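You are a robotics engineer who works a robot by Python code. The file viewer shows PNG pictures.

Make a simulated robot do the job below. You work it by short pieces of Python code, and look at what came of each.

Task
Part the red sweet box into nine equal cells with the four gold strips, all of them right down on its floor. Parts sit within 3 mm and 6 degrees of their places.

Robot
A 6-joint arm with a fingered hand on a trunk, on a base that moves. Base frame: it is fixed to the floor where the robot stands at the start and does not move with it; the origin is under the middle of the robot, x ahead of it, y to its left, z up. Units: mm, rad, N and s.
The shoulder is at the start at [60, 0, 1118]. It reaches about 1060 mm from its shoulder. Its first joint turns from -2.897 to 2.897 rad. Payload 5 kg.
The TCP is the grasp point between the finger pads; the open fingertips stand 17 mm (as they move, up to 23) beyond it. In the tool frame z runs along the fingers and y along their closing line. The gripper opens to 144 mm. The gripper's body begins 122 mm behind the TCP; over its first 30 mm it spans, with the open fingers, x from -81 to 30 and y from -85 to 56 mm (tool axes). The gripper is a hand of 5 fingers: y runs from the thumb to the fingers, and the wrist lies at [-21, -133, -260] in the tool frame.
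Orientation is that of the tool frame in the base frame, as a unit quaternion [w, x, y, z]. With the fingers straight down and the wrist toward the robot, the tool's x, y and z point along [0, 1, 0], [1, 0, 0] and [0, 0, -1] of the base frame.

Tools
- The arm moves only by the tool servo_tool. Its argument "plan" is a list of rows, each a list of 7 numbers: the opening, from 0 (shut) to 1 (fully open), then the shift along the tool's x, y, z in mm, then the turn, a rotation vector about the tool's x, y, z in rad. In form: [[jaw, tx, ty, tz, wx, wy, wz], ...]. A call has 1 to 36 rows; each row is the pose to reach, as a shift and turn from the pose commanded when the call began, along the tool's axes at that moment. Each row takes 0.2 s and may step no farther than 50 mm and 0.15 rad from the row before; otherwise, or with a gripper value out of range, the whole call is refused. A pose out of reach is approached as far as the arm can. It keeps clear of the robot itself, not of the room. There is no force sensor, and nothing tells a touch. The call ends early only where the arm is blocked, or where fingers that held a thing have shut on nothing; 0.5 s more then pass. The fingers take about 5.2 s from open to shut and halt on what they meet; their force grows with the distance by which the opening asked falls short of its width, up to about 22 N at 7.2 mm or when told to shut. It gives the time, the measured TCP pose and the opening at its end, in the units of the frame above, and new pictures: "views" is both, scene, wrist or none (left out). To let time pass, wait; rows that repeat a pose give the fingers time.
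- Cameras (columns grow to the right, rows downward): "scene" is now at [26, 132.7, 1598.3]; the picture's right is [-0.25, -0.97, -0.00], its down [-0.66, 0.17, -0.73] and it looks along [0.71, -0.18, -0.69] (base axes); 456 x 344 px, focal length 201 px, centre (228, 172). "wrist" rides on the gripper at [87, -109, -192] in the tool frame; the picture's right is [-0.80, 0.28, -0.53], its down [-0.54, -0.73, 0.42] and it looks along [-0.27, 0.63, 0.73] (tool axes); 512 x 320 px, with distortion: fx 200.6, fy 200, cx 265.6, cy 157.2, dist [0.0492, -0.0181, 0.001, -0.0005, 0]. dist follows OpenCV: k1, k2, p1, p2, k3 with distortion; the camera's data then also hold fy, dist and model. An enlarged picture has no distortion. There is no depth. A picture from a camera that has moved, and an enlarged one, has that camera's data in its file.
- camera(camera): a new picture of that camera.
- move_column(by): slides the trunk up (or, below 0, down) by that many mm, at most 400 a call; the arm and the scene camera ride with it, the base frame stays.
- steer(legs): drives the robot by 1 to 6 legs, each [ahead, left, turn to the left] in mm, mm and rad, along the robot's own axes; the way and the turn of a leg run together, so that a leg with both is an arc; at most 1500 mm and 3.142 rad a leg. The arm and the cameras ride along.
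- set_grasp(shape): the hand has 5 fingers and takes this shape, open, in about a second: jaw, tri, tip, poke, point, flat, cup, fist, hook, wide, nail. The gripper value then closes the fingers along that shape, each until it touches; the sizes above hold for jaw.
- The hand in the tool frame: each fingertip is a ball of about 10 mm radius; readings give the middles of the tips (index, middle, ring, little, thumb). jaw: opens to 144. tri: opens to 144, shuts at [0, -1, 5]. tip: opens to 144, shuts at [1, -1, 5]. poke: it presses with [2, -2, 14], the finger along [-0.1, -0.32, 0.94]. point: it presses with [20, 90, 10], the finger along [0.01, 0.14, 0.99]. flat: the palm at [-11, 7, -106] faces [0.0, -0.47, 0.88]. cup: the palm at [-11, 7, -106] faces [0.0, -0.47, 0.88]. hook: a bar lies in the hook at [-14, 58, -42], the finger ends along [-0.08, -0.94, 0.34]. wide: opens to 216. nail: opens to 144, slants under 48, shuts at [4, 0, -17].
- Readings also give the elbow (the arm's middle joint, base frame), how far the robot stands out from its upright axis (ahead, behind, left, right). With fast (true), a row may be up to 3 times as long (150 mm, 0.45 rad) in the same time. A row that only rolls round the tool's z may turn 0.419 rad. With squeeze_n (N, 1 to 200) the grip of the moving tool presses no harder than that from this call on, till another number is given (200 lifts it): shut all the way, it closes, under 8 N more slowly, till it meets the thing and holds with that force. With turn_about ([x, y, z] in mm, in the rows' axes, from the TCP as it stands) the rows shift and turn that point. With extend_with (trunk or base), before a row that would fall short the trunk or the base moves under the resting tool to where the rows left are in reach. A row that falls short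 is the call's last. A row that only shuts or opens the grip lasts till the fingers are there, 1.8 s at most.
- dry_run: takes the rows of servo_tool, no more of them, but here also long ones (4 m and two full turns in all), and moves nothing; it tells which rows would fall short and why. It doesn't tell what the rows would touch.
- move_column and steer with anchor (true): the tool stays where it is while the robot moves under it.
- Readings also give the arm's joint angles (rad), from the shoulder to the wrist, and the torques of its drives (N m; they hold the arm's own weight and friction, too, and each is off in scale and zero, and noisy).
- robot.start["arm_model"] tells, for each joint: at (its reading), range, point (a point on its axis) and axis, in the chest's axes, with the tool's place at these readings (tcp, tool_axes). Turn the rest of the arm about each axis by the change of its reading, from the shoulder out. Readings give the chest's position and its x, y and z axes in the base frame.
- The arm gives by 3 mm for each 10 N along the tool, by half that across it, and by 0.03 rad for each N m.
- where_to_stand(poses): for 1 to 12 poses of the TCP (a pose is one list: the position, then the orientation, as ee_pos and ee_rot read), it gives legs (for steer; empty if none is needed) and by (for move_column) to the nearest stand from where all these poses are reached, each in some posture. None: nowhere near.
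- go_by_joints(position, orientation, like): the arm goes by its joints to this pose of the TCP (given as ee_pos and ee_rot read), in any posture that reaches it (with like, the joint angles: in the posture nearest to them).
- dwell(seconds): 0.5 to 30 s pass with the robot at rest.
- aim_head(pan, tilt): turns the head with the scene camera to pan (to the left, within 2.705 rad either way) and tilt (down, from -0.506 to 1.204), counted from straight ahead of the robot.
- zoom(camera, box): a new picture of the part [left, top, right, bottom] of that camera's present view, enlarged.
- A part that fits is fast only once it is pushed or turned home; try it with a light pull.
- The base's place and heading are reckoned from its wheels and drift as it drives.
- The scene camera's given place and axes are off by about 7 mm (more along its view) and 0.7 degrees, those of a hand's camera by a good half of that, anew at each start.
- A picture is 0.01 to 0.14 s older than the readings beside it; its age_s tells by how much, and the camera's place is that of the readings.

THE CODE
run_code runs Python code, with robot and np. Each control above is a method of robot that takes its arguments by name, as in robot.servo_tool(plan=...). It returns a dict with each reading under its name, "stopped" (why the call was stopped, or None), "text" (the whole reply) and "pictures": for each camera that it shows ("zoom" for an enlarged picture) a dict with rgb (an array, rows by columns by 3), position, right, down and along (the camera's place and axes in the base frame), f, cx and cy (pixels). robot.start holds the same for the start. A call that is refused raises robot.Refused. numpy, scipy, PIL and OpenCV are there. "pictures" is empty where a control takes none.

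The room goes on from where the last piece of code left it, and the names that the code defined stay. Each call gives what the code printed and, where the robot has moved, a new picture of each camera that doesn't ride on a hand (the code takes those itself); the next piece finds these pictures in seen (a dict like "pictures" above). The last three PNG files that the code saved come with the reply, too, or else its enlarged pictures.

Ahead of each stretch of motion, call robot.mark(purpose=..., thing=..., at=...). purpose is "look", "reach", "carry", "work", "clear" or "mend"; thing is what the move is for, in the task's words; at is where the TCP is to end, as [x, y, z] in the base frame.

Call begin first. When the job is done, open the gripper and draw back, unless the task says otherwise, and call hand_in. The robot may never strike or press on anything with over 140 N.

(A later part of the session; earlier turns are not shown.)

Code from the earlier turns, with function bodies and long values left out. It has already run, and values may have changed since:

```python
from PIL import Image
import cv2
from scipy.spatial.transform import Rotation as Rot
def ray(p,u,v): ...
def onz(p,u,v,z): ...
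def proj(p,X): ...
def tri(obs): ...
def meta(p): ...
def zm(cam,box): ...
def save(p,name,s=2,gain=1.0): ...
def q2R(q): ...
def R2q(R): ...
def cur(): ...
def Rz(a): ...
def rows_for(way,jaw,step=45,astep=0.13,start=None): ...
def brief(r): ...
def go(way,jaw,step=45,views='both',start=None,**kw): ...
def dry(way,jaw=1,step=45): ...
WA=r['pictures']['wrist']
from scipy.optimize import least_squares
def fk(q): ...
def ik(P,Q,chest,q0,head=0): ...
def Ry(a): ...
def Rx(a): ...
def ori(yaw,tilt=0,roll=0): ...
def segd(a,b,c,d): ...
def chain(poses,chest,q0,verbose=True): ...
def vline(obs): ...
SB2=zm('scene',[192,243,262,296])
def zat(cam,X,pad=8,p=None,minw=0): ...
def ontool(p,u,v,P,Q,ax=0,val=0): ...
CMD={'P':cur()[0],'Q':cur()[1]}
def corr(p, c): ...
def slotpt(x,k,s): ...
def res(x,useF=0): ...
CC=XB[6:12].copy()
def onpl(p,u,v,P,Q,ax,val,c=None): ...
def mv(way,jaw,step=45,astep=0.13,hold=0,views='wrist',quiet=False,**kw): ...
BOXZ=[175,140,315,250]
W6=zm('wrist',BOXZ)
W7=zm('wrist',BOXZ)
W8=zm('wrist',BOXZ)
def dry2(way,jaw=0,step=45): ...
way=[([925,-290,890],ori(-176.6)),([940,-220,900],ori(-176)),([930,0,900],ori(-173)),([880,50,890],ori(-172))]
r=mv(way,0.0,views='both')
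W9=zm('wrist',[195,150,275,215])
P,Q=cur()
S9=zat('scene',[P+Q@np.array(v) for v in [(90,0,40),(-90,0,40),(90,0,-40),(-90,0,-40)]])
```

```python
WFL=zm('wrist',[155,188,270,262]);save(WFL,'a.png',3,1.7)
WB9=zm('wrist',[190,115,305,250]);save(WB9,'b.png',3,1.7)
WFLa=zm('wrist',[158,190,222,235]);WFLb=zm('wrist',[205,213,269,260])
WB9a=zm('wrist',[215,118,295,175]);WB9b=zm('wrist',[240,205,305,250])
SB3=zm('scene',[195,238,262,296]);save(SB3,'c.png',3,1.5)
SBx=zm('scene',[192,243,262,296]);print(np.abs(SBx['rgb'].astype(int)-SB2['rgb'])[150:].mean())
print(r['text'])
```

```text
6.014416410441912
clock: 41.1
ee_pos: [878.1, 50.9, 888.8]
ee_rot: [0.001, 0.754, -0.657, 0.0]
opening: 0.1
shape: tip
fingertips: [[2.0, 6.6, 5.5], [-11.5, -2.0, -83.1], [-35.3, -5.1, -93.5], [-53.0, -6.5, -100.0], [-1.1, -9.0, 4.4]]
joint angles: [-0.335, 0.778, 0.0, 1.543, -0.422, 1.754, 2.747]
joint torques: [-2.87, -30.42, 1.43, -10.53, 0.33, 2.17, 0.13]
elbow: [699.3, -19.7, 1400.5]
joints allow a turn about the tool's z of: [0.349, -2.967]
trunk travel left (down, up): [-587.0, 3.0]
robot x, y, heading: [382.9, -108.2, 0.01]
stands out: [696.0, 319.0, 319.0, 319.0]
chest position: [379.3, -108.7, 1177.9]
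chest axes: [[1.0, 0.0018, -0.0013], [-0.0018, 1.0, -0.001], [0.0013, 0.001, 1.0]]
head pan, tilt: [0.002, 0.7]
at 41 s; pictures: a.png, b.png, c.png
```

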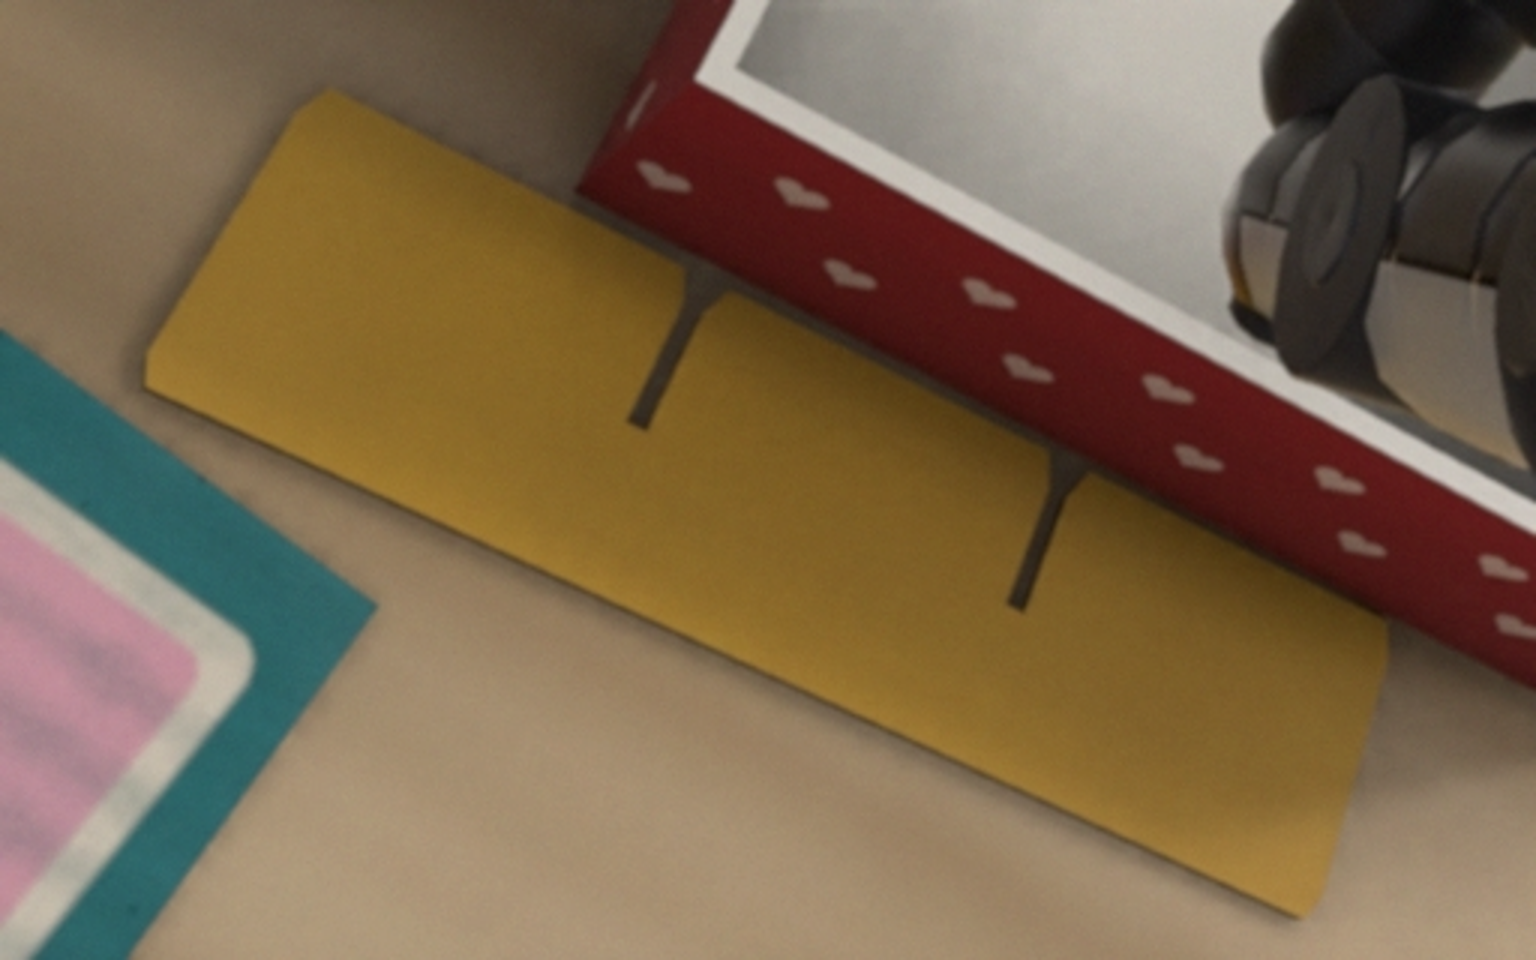

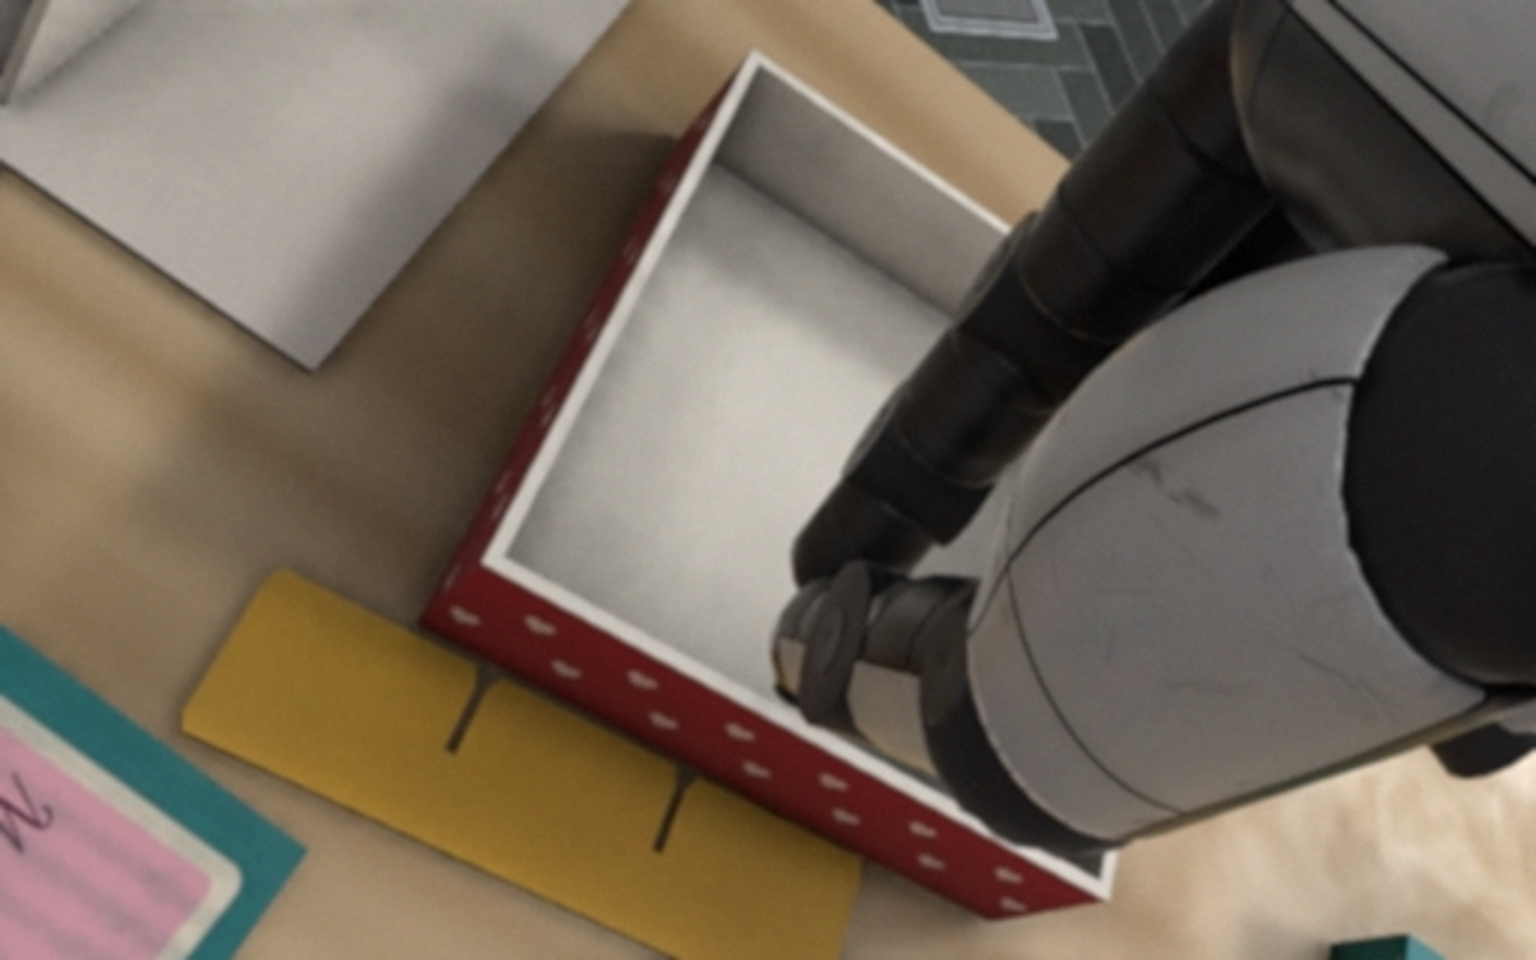

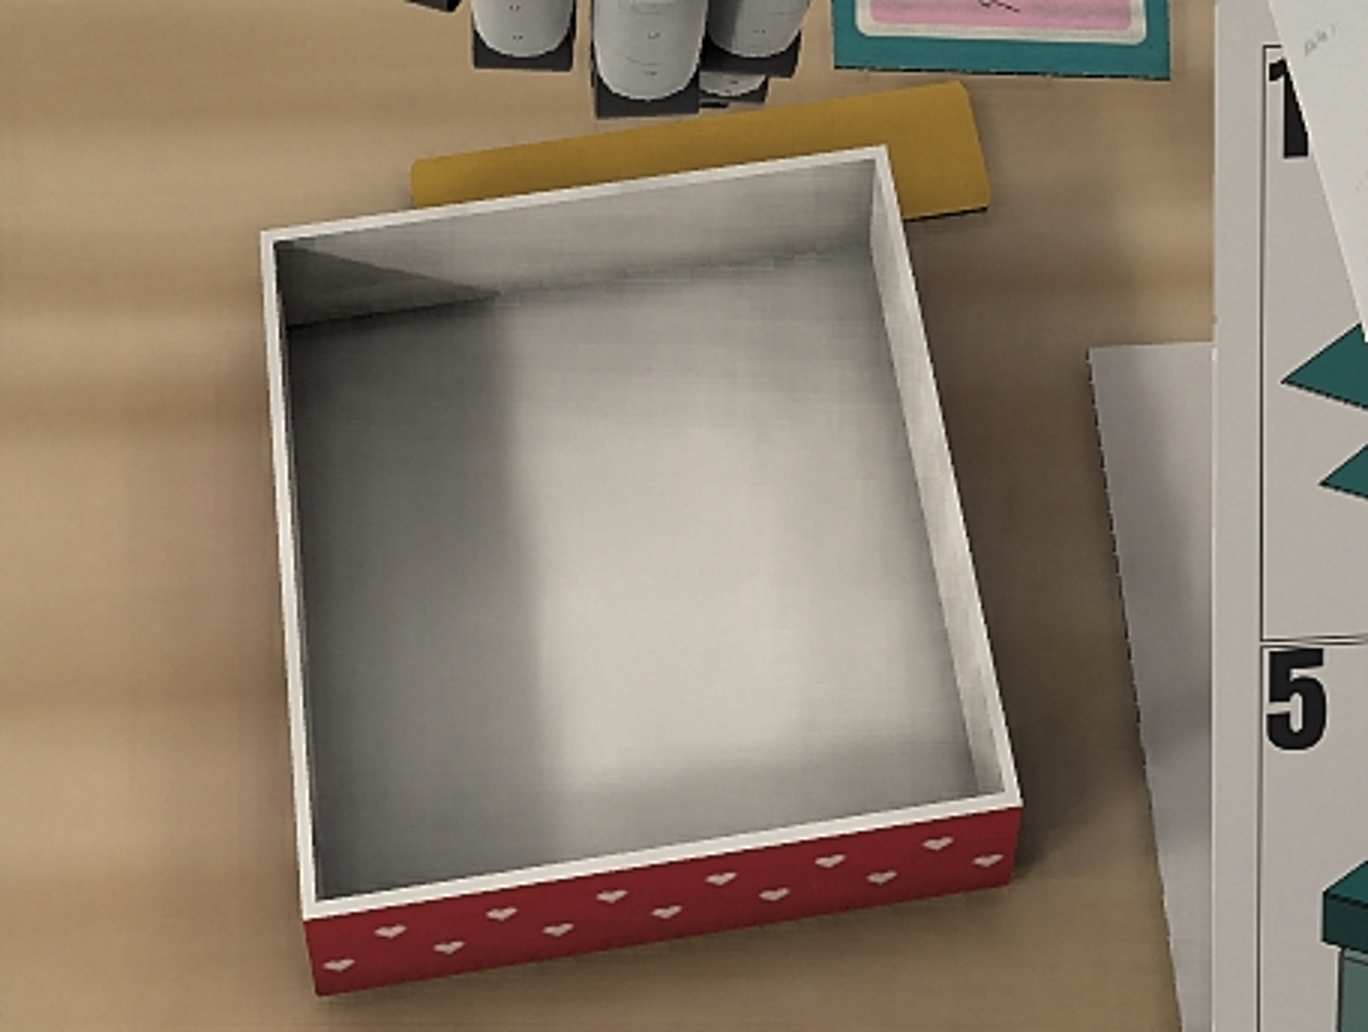

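```python
from scipy.ndimage import map_coordinates,gaussian_filter1d
def edgepts(img,a,b,win,spacing=4,trim=2.0,sig=1.0,minc=2.0,mask=None,pol=0):
    L=np.linalg.norm(b-a)
    if L<2*trim+1: return np.zeros((0,2))
    t=(b-a)/L;n=np.array([-t[1],t[0]]);k=max(1,int((L-2*trim)/spacing)+1)
    s=np.linspace(trim,L-trim,k) if k>1 else np.array([L/2])
    C=a+s[:,None]*t;H,W=img.shape[:2]
    ok=(C[:,0]>win+3)&(C[:,0]<W-win-4)&(C[:,1]>win+3)&(C[:,1]<H-win-4);C=C[ok]
    if mask is not None and len(C): C=C[~mask[C[:,1].astype(int),C[:,0].astype(int)]]
    if not len(C): return np.zeros((0,2))
    o=np.arange(-win-2,win+2.01,0.25);prof=0
    for dt in (-1.5,-0.5,0.5,1.5):
        G=C[:,None]+o[None,:,None]*n+dt*t-0.5
        prof=prof+np.stack([map_coordinates(img[...,c],[G[...,1],G[...,0]],order=1,mode='nearest') for c in range(3)],-1)/4
    g3=gaussian_filter1d(prof,sig*4,axis=1,order=1)*4
    g=np.linalg.norm(g3,axis=2);out=[]
    for i in range(len(C)):
        pk=[j for j in range(8,len(o)-8) if g[i,j]>=g[i,j-1] and g[i,j]>g[i,j+1] and g[i,j]>minc]
        if not pk: continue
        j=max(pk,key=lambda j:g[i,j]**0.5*np.exp(-0.5*(o[j]/(0.6*win))**2))
        d=0.5*(g[i,j-1]-g[i,j+1])/(g[i,j-1]-2*g[i,j]+g[i,j+1]-1e-9)
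        out.append(C[i]+n*(o[j]+0.25*d))
    return np.array(out).reshape(-1,2)
def efit(x0,model,imgs,wins=(6,3,2),prior=None,masks=None,verbose=True):
    # model(x)-> list (per image) of (cam, segs array Nx2x3)
    x=np.array(x0,float);F=[np.sqrt(im['rgb'].astype(float))*16 for im in imgs]
    for win in wins:
        data=[]
        for vi,(cam,segs) in enumerate(model(x)):
            uv=proj(cam,np.array(segs).reshape(-1,3)).reshape(-1,2,2);idx=[];E=[]
            for si,(a,b) in enumerate(uv):
                e=edgepts(F[vi],a,b,win,mask=None if masks is None else masks[vi]);idx+=[si]*len(e);E.append(e)
            data.append((np.array(idx,int),np.vstack(E)))
        def f(x):
            out=[]
            for (cam,segs),(idx,E) in zip(model(x),data):
                uv=proj(cam,np.array(segs).reshape(-1,3)).reshape(-1,2,2);t=uv[:,1]-uv[:,0];t/=np.linalg.norm(t,axis=1)[:,None]+1e-9
                d=E-uv[idx,0];out.append(d[:,1]*t[idx,0]-d[:,0]*t[idx,1])
            e=np.concatenate(out);sc=max(0.4,win/6)
            e=np.sign(e)*sc*np.sqrt(np.log1p((e/sc)**2))
            return np.r_[e,prior(x)] if prior else e
        s=least_squares(f,x,x_scale='jac',max_nfev=30);x=s.x
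    n=sum(len(d[0]) for d in data);rms=np.sqrt(np.mean(s.fun[:n]**2))
    try: sd=np.sqrt(np.diag(np.linalg.pinv(s.jac.T@s.jac)))
    except Exception: sd=None
    if verbose: print('n',n,'rms',round(rms,3))
    efit.data=data;efit.sd=sd
    return x
def overlay(im,cam,segs,name,s=3,gain=1.8,pts=None):
    a=np.clip(im['rgb'].astype(float)*gain,0,255).astype(np.uint8);a=cv2.resize(a,None,fx=s,fy=s,interpolation=cv2.INTER_CUBIC)
    for A,B in proj(cam,np.array(segs).reshape(-1,3)).reshape(-1,2,2):
        cv2.line(a,tuple(np.round((A*s-.5)*16).astype(int).tolist()),tuple(np.round((B*s-.5)*16).astype(int).tolist()),(0,255,255),1,cv2.LINE_AA,4)
    if pts is not None:
        for u,v in pts: cv2.circle(a,(int(u*s),int(v*s)),1,(255,0,255),-1)
    Image.fromarray(a).save(name)
def outline(D):
    # strip frame: x along, y normal, z toward the slotted edge; origin in the middle
    L,H,cu,ch,hs,sw,sd,mw,md=D;l=L/2;h=H/2
    p=[(-l+cu,-h),(l-cu,-h),(l,-h+ch),(l,h-ch),(l-cu,h)]
    for c in (hs,-hs): p+=[(c+mw/2,h),(c+sw/2,h-md),(c+sw/2,h-sd),(c-sw/2,h-sd),(c-sw/2,h-md),(c-mw/2,h)]
    p+=[(-l+cu,h),(-l,h-ch),(-l,-h+ch)]
    return np.array([(a,0,b) for a,b in p],float)
def loop(p): return np.stack([p,np.roll(p,-1,0)],1)
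c9=corr(WFL,CC)
pp=np.array([onz(c9,u/3,v/3,780.5) for u,v in [(330,88),(297,112),(148,352),(146,384),(1302,915),(1320,893),(1386,660),(1386,622),(686,268),(731,290),(628,421),(646,430),(1008,603),(1026,611)]]);print(pp)
def flatR(yaw): return Rz(yaw)@np.array([[0,-1,0],[0,0,1],[-1,0,0.]]).T
print(np.linalg.det(flatR(0)))
ims=[WFL,WFLa,WFLb]
def m(x):
    S=loop(outline(x[3:12])@flatR(x[2]).T+[x[0],x[1],780.5]);return [(corr(i,CC),S) for i in ims]
ctr=pp[[0,3,4,7]].mean(0);d=pp[0]-pp[7]
xf=efit([ctr[0],ctr[1],np.degrees(np.arctan2(d[0],-d[1])),150,37,2,3.5,25.2,2.4,19,6,4],m,ims,wins=(4,3,2));print(xf)
overlay(WFL,*m(xf)[0],'a.png')
```

```text
[[892.383 -25.386 780.5  ]
 [896.601 -26.37  780.5  ]
 [925.088 -21.67  780.5  ]
 [927.676 -19.71  780.5  ]
 [903.884 123.223 780.5  ]
 [900.63  124.212 780.5  ]
 [872.861 119.648 780.5  ]
 [868.887 117.504 780.5  ]
 [885.126  18.734 780.5  ]
 [884.093  24.53  780.5  ]
 [902.821  23.457 780.5  ]
 [902.479  25.71  780.5  ]
 [894.538  72.637 780.5  ]
 [894.068  75.047 780.5  ]]
1.0
n 836 rms 0.162
[898.285  49.104   9.44  148.305  35.925   1.598   3.042  24.919   2.495
  18.373   6.02    3.986]
at 41 s; pictures: a.png
```

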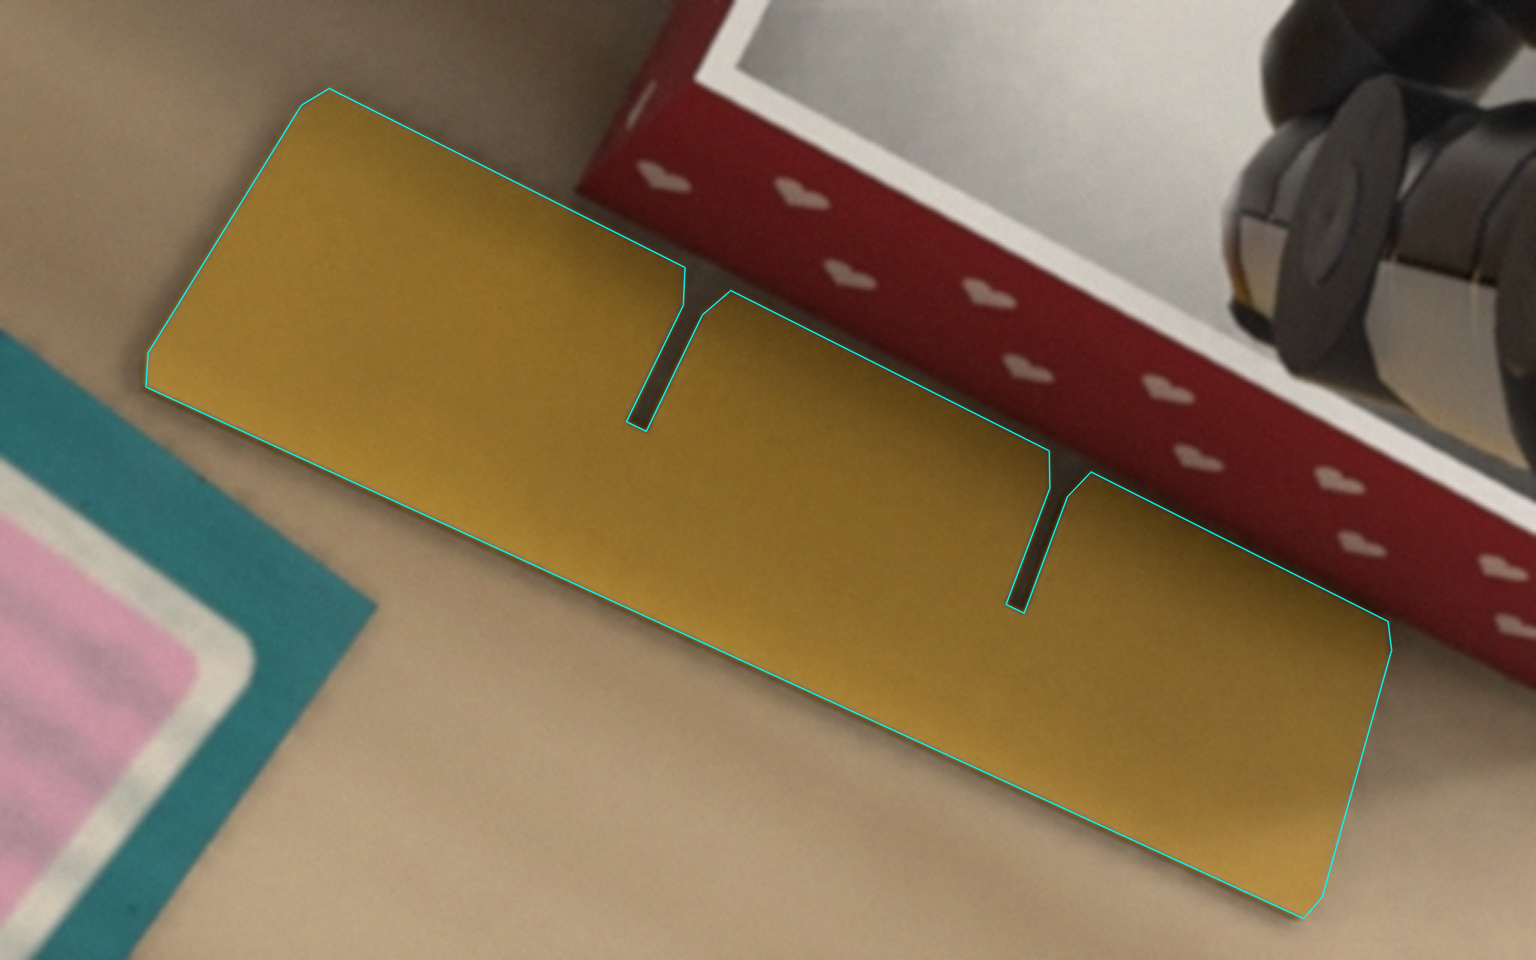

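```python
k=25/xf[7];DIM=xf[3:12]*k;print(DIM)
def sq(a,z): return np.array([[a,a,z],[a,-a,z],[-a,-a,z],[-a,a,z]],float)
def boxsegs(c,yaw,inn,out,Hb,cam=None,floor=None):
    R=Rz(yaw);S=list(loop(sq(inn/2,0)))+list(loop(sq(out/2,0)))
    if cam is not None:
        o=R.T@(np.array(cam)-c)
        for sg,nrm in zip(loop(sq(out/2,-Hb)),[(1,0),(0,-1),(-1,0),(0,1)]):
            if o[:2]@nrm>out/2+20: S.append(sg)
        if floor is not None:
            for sg,nrm in zip(loop(sq(inn/2,-floor)),[(1,0),(0,-1),(-1,0),(0,1)]):
                if o[:2]@nrm<inn/2-40: S.append(sg)
    return np.array(S)@R.T+c
cb=corr(WB9,CC)
pp=np.array([onz(cb,u/3,v/3,819) for u,v in [(754,50),(481,562),(1108,900)]]);print(pp,np.linalg.norm(pp[0]-pp[1]),np.linalg.norm(pp[2]-pp[1]))
def handmask(im):
    poly=np.array([(640,195),(560,290),(498,375),(490,425),(530,460),(585,485),(640,470),(725,455),(800,560),(900,640),(1024,640),(1024,340),(700,190)])/2.
    pts=[]
    for a,b in zip(poly,np.roll(poly,-1,0)):
        for t in np.linspace(0,1,5)[:-1]:
            u,v=a+(b-a)*t
            K=np.array([[200.6,0,265.6],[0,200,157.2],[0,0,1]]);x,y=cv2.undistortPoints(np.array([[[u,v]]]),K,np.array(WA['dist'],float))[0,0]
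            pts.append((im['cx']+im['f']*x,im['cy']+im['f']*y))
    M=np.zeros(im['rgb'].shape[:2],np.uint8);cv2.fillPoly(M,[np.array(pts).astype(np.int32)],1);return M>0
ims=[WB9,WB9a,WB9b,W9,WFL]
zt=cb['position'][2]-(cb['position'][2]-780.5)*k-2.2;print('table',zt)
def m(x):
    S=boxsegs(np.array([x[0],x[1],zt+x[5]]),x[2],x[3],x[4],x[5],cb['position'],x[6]);return [(corr(i,CC),S) for i in ims]
c=(pp[0]+pp[2])/2
xb=efit([c[0],c[1],8.5,150,156,41,38],m,ims,wins=(8,5,3,2),masks=[handmask(i) for i in ims]);print(xb)
overlay(WB9,*m(xb)[0],'a.png')
```

```text
[148.789  36.043   1.603   3.052  25.      2.503  18.433   6.04    3.999]
[[727.892 -20.549 819.   ]
 [883.01    3.201 819.   ]
 [858.658 159.286 819.   ]] 156.92548338594173 157.97384370007816
table 777.3059965185662
n 1356 rms 0.263
[795.691  67.89    8.859 149.087 155.662  44.678  42.372]
at 41 s; pictures: a.png
```

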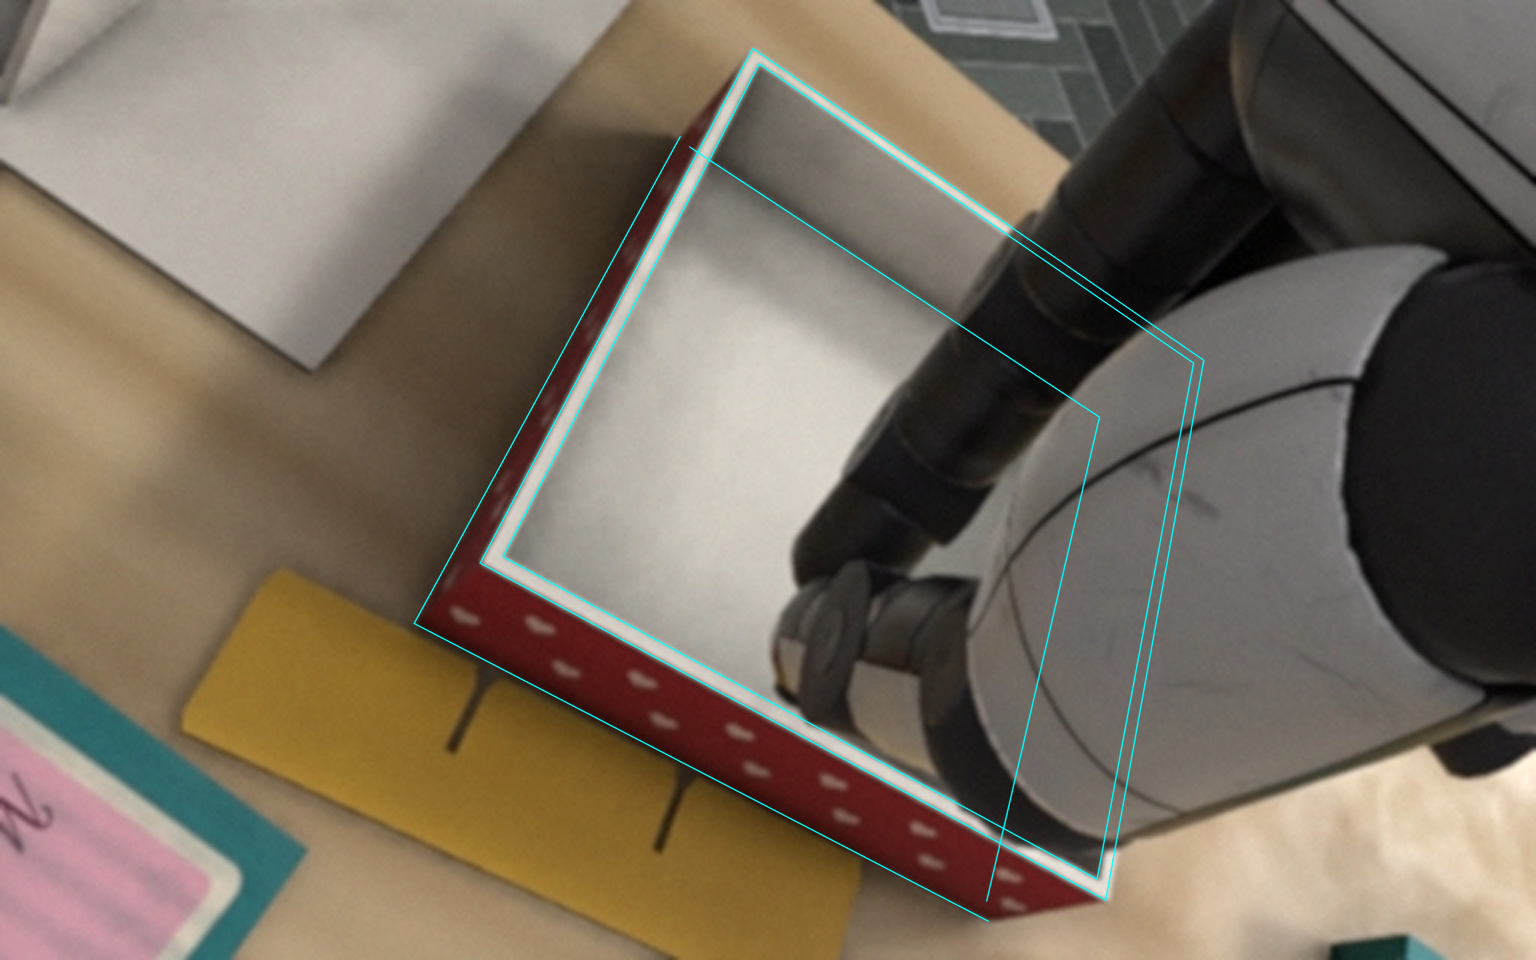

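```python
def m(x):
    S=boxsegs(x[:3],x[3],x[4],156.2,x[5],cb['position'],x[6]);c=CC.copy();c[3:]+=x[7:10];return [(corr(i,c),S) for i in ims]
xb2=efit([795.3,68,821,8.86,149.6,41.5,40,0,0,0],m,ims,wins=(2,2,1.5),masks=[handmask(i) for i in ims],prior=lambda x:x[7:10]/2);print(xb2)
overlay(WB9,*m(xb2)[0],'c.png')
TH=2.2
CAMT=dict(position=np.array([87.5,-108.6,-191.8]),right=np.array([-0.798,0.283,-0.533]),down=np.array([-0.542,-0.726,0.423]),along=np.array([-0.267,0.627,0.733]))
def toolcam(im,c=None):
    q=dict(im);q.update(CAMT);return corr(q,CC if c is None else c)
def stripsegs(P,R,campos,TH_=None,minw=0.7):
    t=TH if TH_ is None else TH_
    o=R.T@(np.array(campos)-P);sg=np.sign(o[1]);O=outline(DIM)
    S=list(loop(O+[0,sg*t/2,0]))
    for a,b in loop(O):
        d=(b-a)/np.linalg.norm(b-a);n=np.array([d[2],0,-d[0]])
        S.append(np.array([a,b])-[0,sg*t/2,0] if (n@(o-a)/np.linalg.norm(o-a)*t>minw and np.linalg.norm(b-a)>20) else np.array([a,a+1e-3]))
    return np.array(S)@R.T+P
RUP=np.diag([1,-1,-1.])  # slots toward the hand
def Rv(v): return Rot.from_rotvec(np.radians(v)).as_matrix()
def fit_inhand(ims,x0,base=RUP,wins=(8,5,3,2),name=None):
    cams=[toolcam(i) for i in ims]
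    def m(x): S=stripsegs(x[:3],Rv(x[3:6])@base,cams[0]['position']);return [(c,S) for c in cams]
    x=efit(x0,m,ims,wins=wins,masks=[handmask(i) for i in ims],prior=lambda x:(x-np.array(x0))/15)
    if name: overlay(ims[0],*m(x)[0],name,gain=2.0)
    print(x.round(2),'sd',(efit.sd*0.5).round(2));return x
x6=fit_inhand([W6],[0,0,12,0,0,0],name='a.png')
x7=fit_inhand([W7],[0,0,12,6,0,0])
x8=fit_inhand([W8],[0,0,13,6,0,-2],name='b.png')
```

```text
n 1200 rms 0.254
[795.415  69.432 819.918   8.933 149.535  41.607  39.485  -0.26    0.06
  -0.186]
n 112 rms 0.413
[ 1.24 -0.04 11.13  2.76  1.5  -1.1 ] sd [0.09 0.32 0.61 0.18 0.46 0.28]
n 122 rms 0.375
[ 1.26 -0.25 11.18 13.05  0.76 -0.32] sd [0.09 0.33 0.62 0.18 0.49 0.37]
n 93 rms 0.363
[ 1.42  0.1  11.88  6.06  1.36 -3.49] sd [0.1  0.28 0.56 0.17 0.4  0.26]
at 41 s; pictures: c.png, a.png, b.png
```

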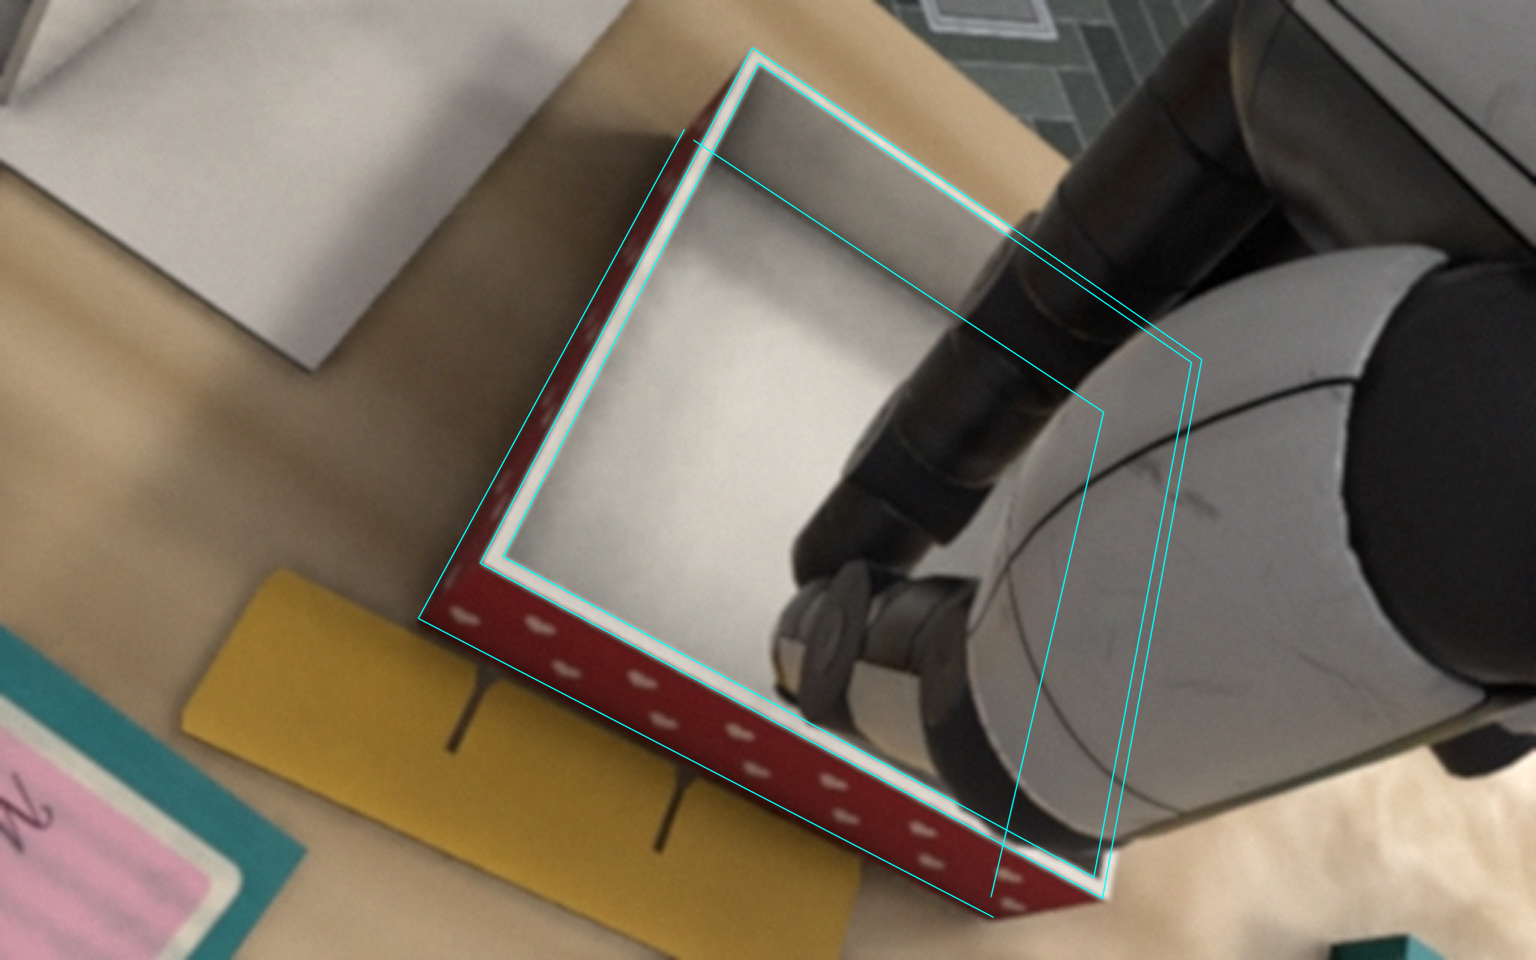

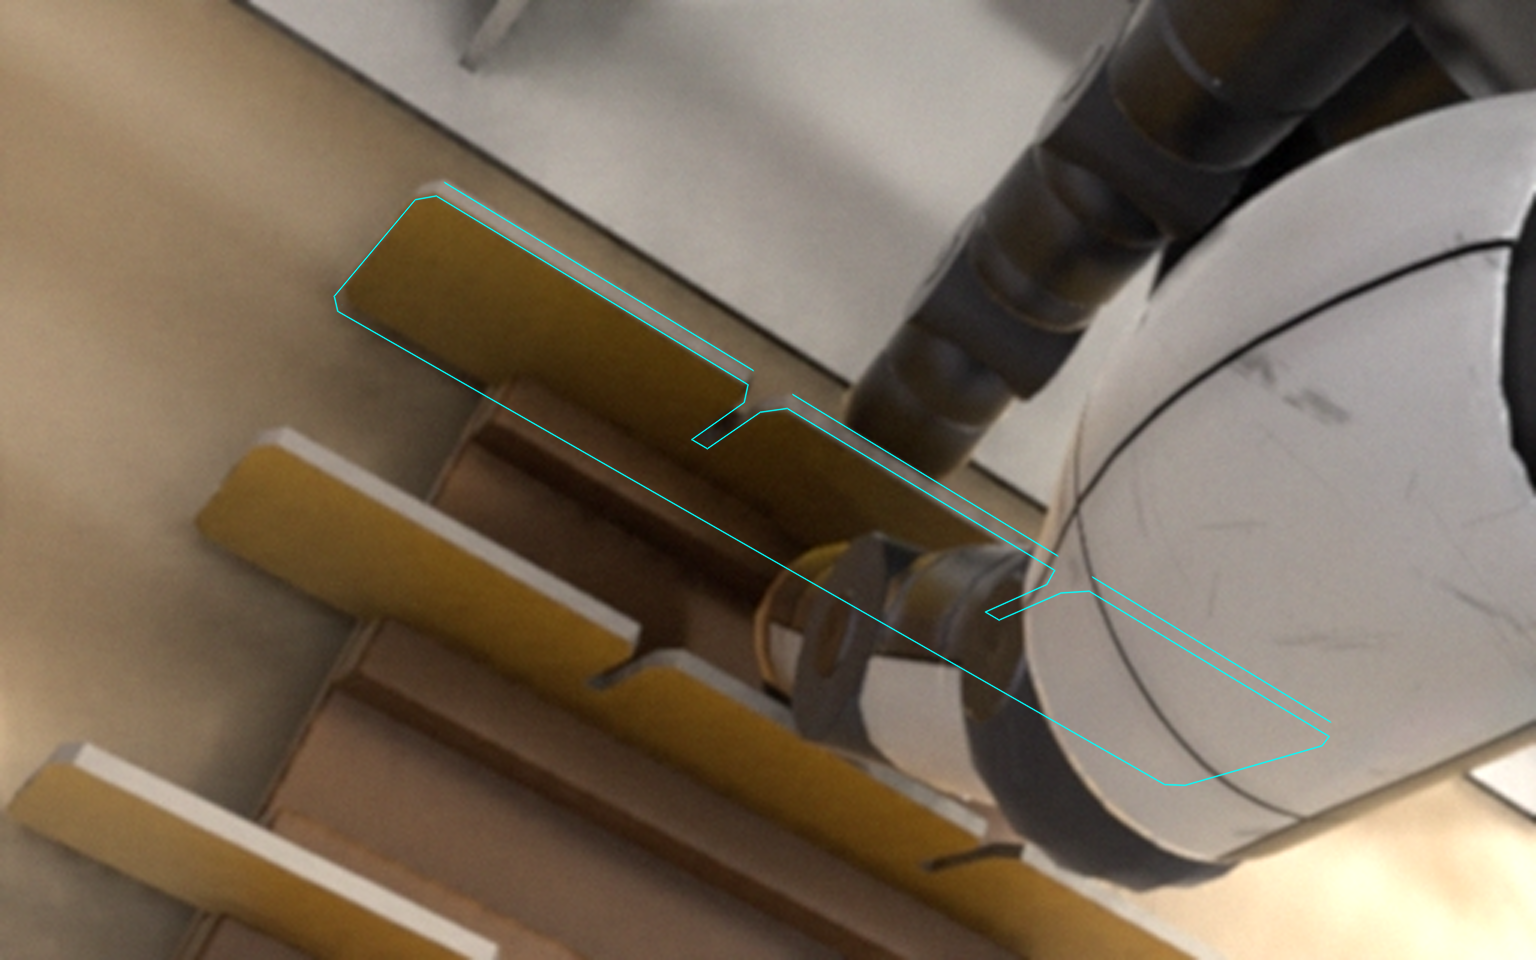

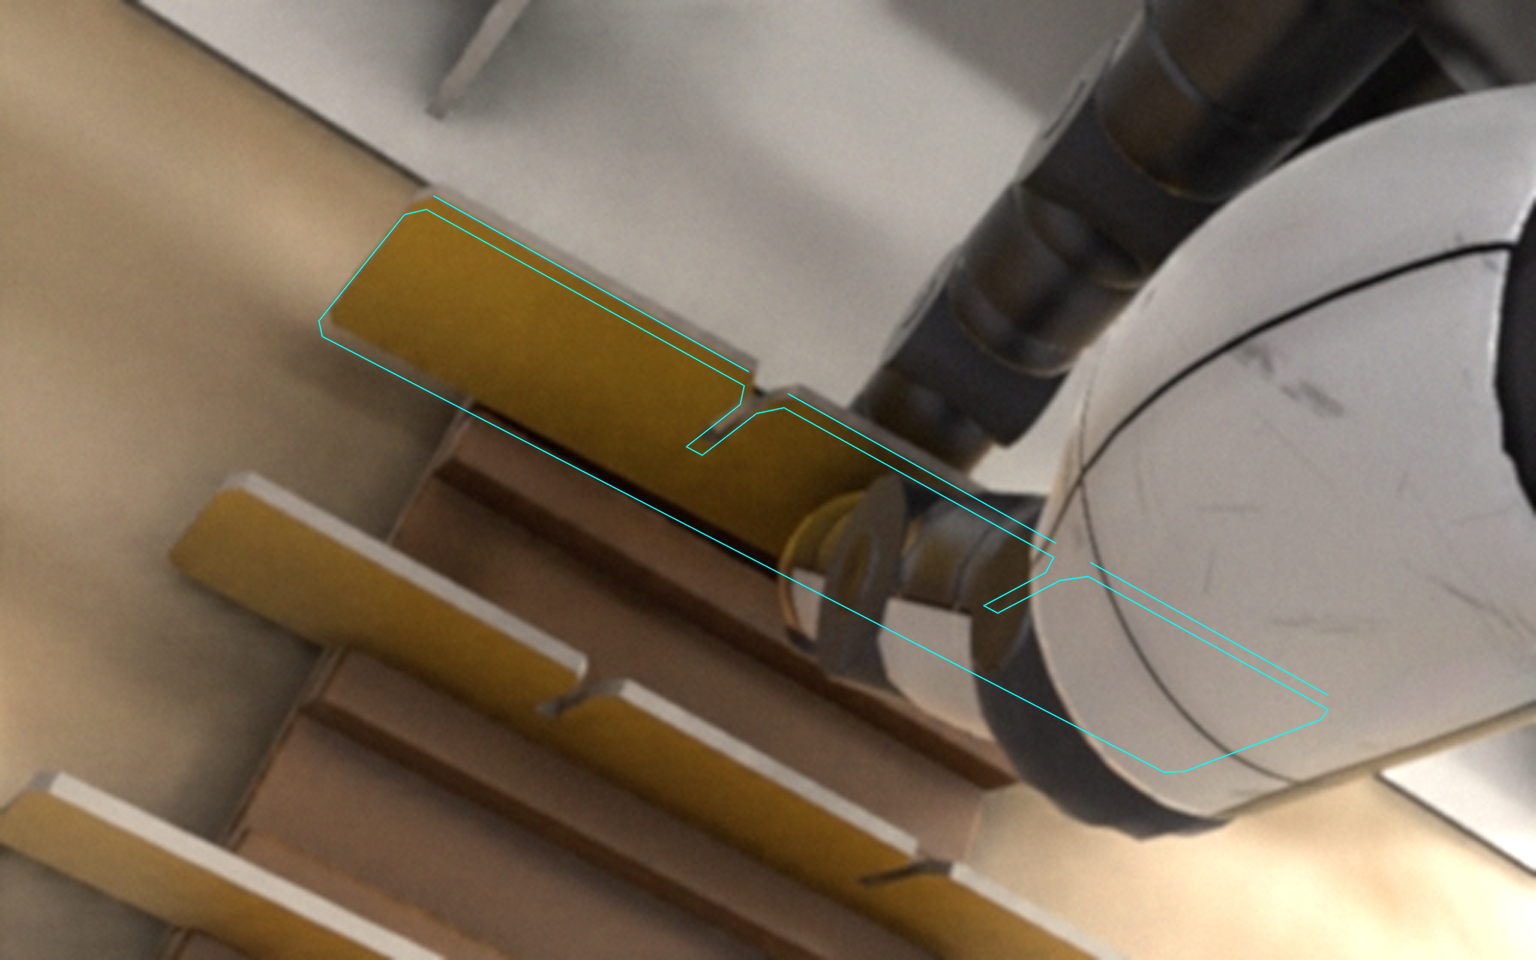

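```python
def feat(im,kind):
    a=im['rgb'].astype(float)
    if kind=='gold':
        return (a[...,1]*0.75-a[...,2])
    if kind=='white': return a[...,2]*0.7+a[...,1]*0.3
    if kind=='red': return a[...,0]-1.4*a[...,1]
def edgepts2(img,a,b,win,pol,spacing=3,trim=1.5,sig=0.9,minc=0.6,mask=None):
    L=np.linalg.norm(b-a)
    if L<2*trim+0.5: return np.zeros((0,2))
    t=(b-a)/L;n=np.array([-t[1],t[0]]);k=max(1,int((L-2*trim)/spacing)+1)
    s=np.linspace(trim,L-trim,k) if k>1 else np.array([L/2])
    C=a+s[:,None]*t;H,W=img.shape[:2]
    ok=(C[:,0]>win+3)&(C[:,0]<W-win-4)&(C[:,1]>win+3)&(C[:,1]<H-win-4);C=C[ok]
    if mask is not None and len(C): C=C[~mask[C[:,1].astype(int),C[:,0].astype(int)]]
    if not len(C): return np.zeros((0,2))
    o=np.arange(-win-3,win+3.01,0.25);prof=0
    for dt in (-1,0,1):
        G=C[:,None]+o[None,:,None]*n+dt*t-0.5
        prof=prof+map_coordinates(img,[G[...,1],G[...,0]],order=1,mode='nearest')/3
    g=gaussian_filter1d(prof,sig*4,axis=1,order=1)*4
    g=np.abs(g) if pol==0 else g*pol;out=[]
    for i in range(len(C)):
        gi=g[i];J=np.arange(12,len(o)-12);pk=J[(gi[J]>=gi[J-1])&(gi[J]>gi[J+1])&(gi[J]>minc)]
        if not len(pk): continue
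        j=pk[np.argmax(gi[pk]*np.exp(-0.5*(o[pk]/(0.9*win))**2))]
        d=0.5*(gi[j-1]-gi[j+1])/(gi[j-1]-2*gi[j]+gi[j+1]-1e-9)
        out.append(C[i]+n*(o[j]+0.25*d))
    return np.array(out).reshape(-1,2)
def efit2(x0,model,imgs,wins=(8,5,3,2),prior=None,masks=None,verbose=True):
    # model(x)-> per image (cam, S[N,3,3] = a,b,inside point, kinds)
    x=np.array(x0,float);F=[{k:feat(im,k) for k in ('gold','white','red')} for im in imgs]
    for win in wins:
        data=[]
        for vi,(cam,S,kinds) in enumerate(model(x)):
            uv=proj(cam,S.reshape(-1,3)).reshape(-1,3,2);idx=[];E=[np.zeros((0,2))]
            for si,(a,b,c) in enumerate(uv):
                if kinds[si] is None: continue
                t=b-a;pol=np.sign((c-a)@np.array([-t[1],t[0]]))
                mk=None if masks is None else (masks(x,vi,si) if callable(masks) else masks[vi])
                e=edgepts2(F[vi][kinds[si]],a,b,win,pol,mask=mk);idx+=[si]*len(e);E.append(e)
            data.append((np.array(idx,int),np.vstack(E)))
        def raw(x):
            out=[]
            for (cam,S,_),(idx,E) in zip(model(x),data):
                uv=proj(cam,S[:,:2].reshape(-1,3)).reshape(-1,2,2);t=uv[:,1]-uv[:,0];t/=np.linalg.norm(t,axis=1)[:,None]+1e-9
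                d=E-uv[idx,0];out.append(d[:,1]*t[idx,0]-d[:,0]*t[idx,1])
            return np.concatenate(out)
        sc=max(0.5,win/3)
        for it in range(6):
            e=raw(x);w=1/np.sqrt(1+(e/sc)**2)
            full=lambda x:np.r_[raw(x)*w,prior(x)] if prior else raw(x)*w
            f0=full(x);J=np.stack([(full(x+1e-3*np.eye(len(x))[i])-f0)/1e-3 for i in range(len(x))],1)
            dx=-np.linalg.lstsq(J,f0,rcond=None)[0];x=x+dx
            if np.abs(dx).max()<0.005: break
    e=raw(x)
    if verbose: print('n',len(e),'med',round(np.median(np.abs(e)),3),'inl',round(np.mean(np.abs(e)<0.7),2))
    efit2.data=data;efit2.sd=np.sqrt(np.diag(np.linalg.pinv(J.T@J)))*0.4
    return x
def stripS(P,R,campos,t=None,minw=0.7,D=None,back=True):
    t=TH if t is None else t
    o=R.T@(np.array(campos)-P);sg=np.sign(o[1]);O=outline(DIM if D is None else D);S=[];K=[];off=np.array([0,sg*t/2,0])
    facing=abs(o[1])/np.linalg.norm(o)
    for a,b in loop(O):
        d=(b-a)/np.linalg.norm(b-a);n=np.array([d[2],0,-d[0]]);mid=(a+b)/2
        vis=n@(o-mid)/np.linalg.norm(o-mid)*t
        S.append([a+off,b+off,mid-n+off]);K.append('gold' if facing>0.06 else ('gold' if vis>minw and np.linalg.norm(b-a)>35 else None))
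        S.append([a-off,b-off,mid+off]);K.append('white' if back and vis>minw and np.linalg.norm(b-a)>20 else None)
    return np.array(S)@R.T+P,K
def ov(im,cam,S,K,name,**kw): overlay(im,cam,S[[k is not None for k in K]][:,:2],name,**kw)
def fit_inhand(ims,x0,base=RUP,wins=(10,6,3,2),name=None,gain=2.0):
    cams=[toolcam(i) for i in ims]
    def m(x): S,K=stripS(x[:3],Rv(x[3:6])@base,cams[0]['position'],back=False);return [(c,S,K) for c in cams]
    x=efit2(x0,m,ims,wins=wins,masks=[handmask(i) for i in ims],prior=lambda x:(x-np.array(x0))/10)
    if name: ov(ims[0],*m(x)[0],name,gain=gain,pts=efit2.data[0][1])
    print(x.round(2),'sd',(efit2.sd).round(2));return x
x6=fit_inhand([W6],[0,0,12,0,0,0])
x7=fit_inhand([W7],[0,0,12,6,0,0],name='a.png')
x8=fit_inhand([W8],[0,0,13,6,0,-2],name='b.png')
```

```text
n 94 med 0.087 inl 0.94
[ 0.93  0.26 11.24  0.13  0.54  0.14] sd [0.05 0.17 0.35 0.1  0.23 0.15]
n 101 med 0.107 inl 0.95
[ 1.16  1.05  9.63  5.55  0.49 -0.19] sd [0.05 0.17 0.32 0.11 0.21 0.16]
n 136 med 0.171 inl 0.99
[ 1.07  1.    9.91  5.66  0.88 -2.98] sd [0.05 0.15 0.3  0.07 0.21 0.13]
at 41 s; pictures: a.png, b.png
```

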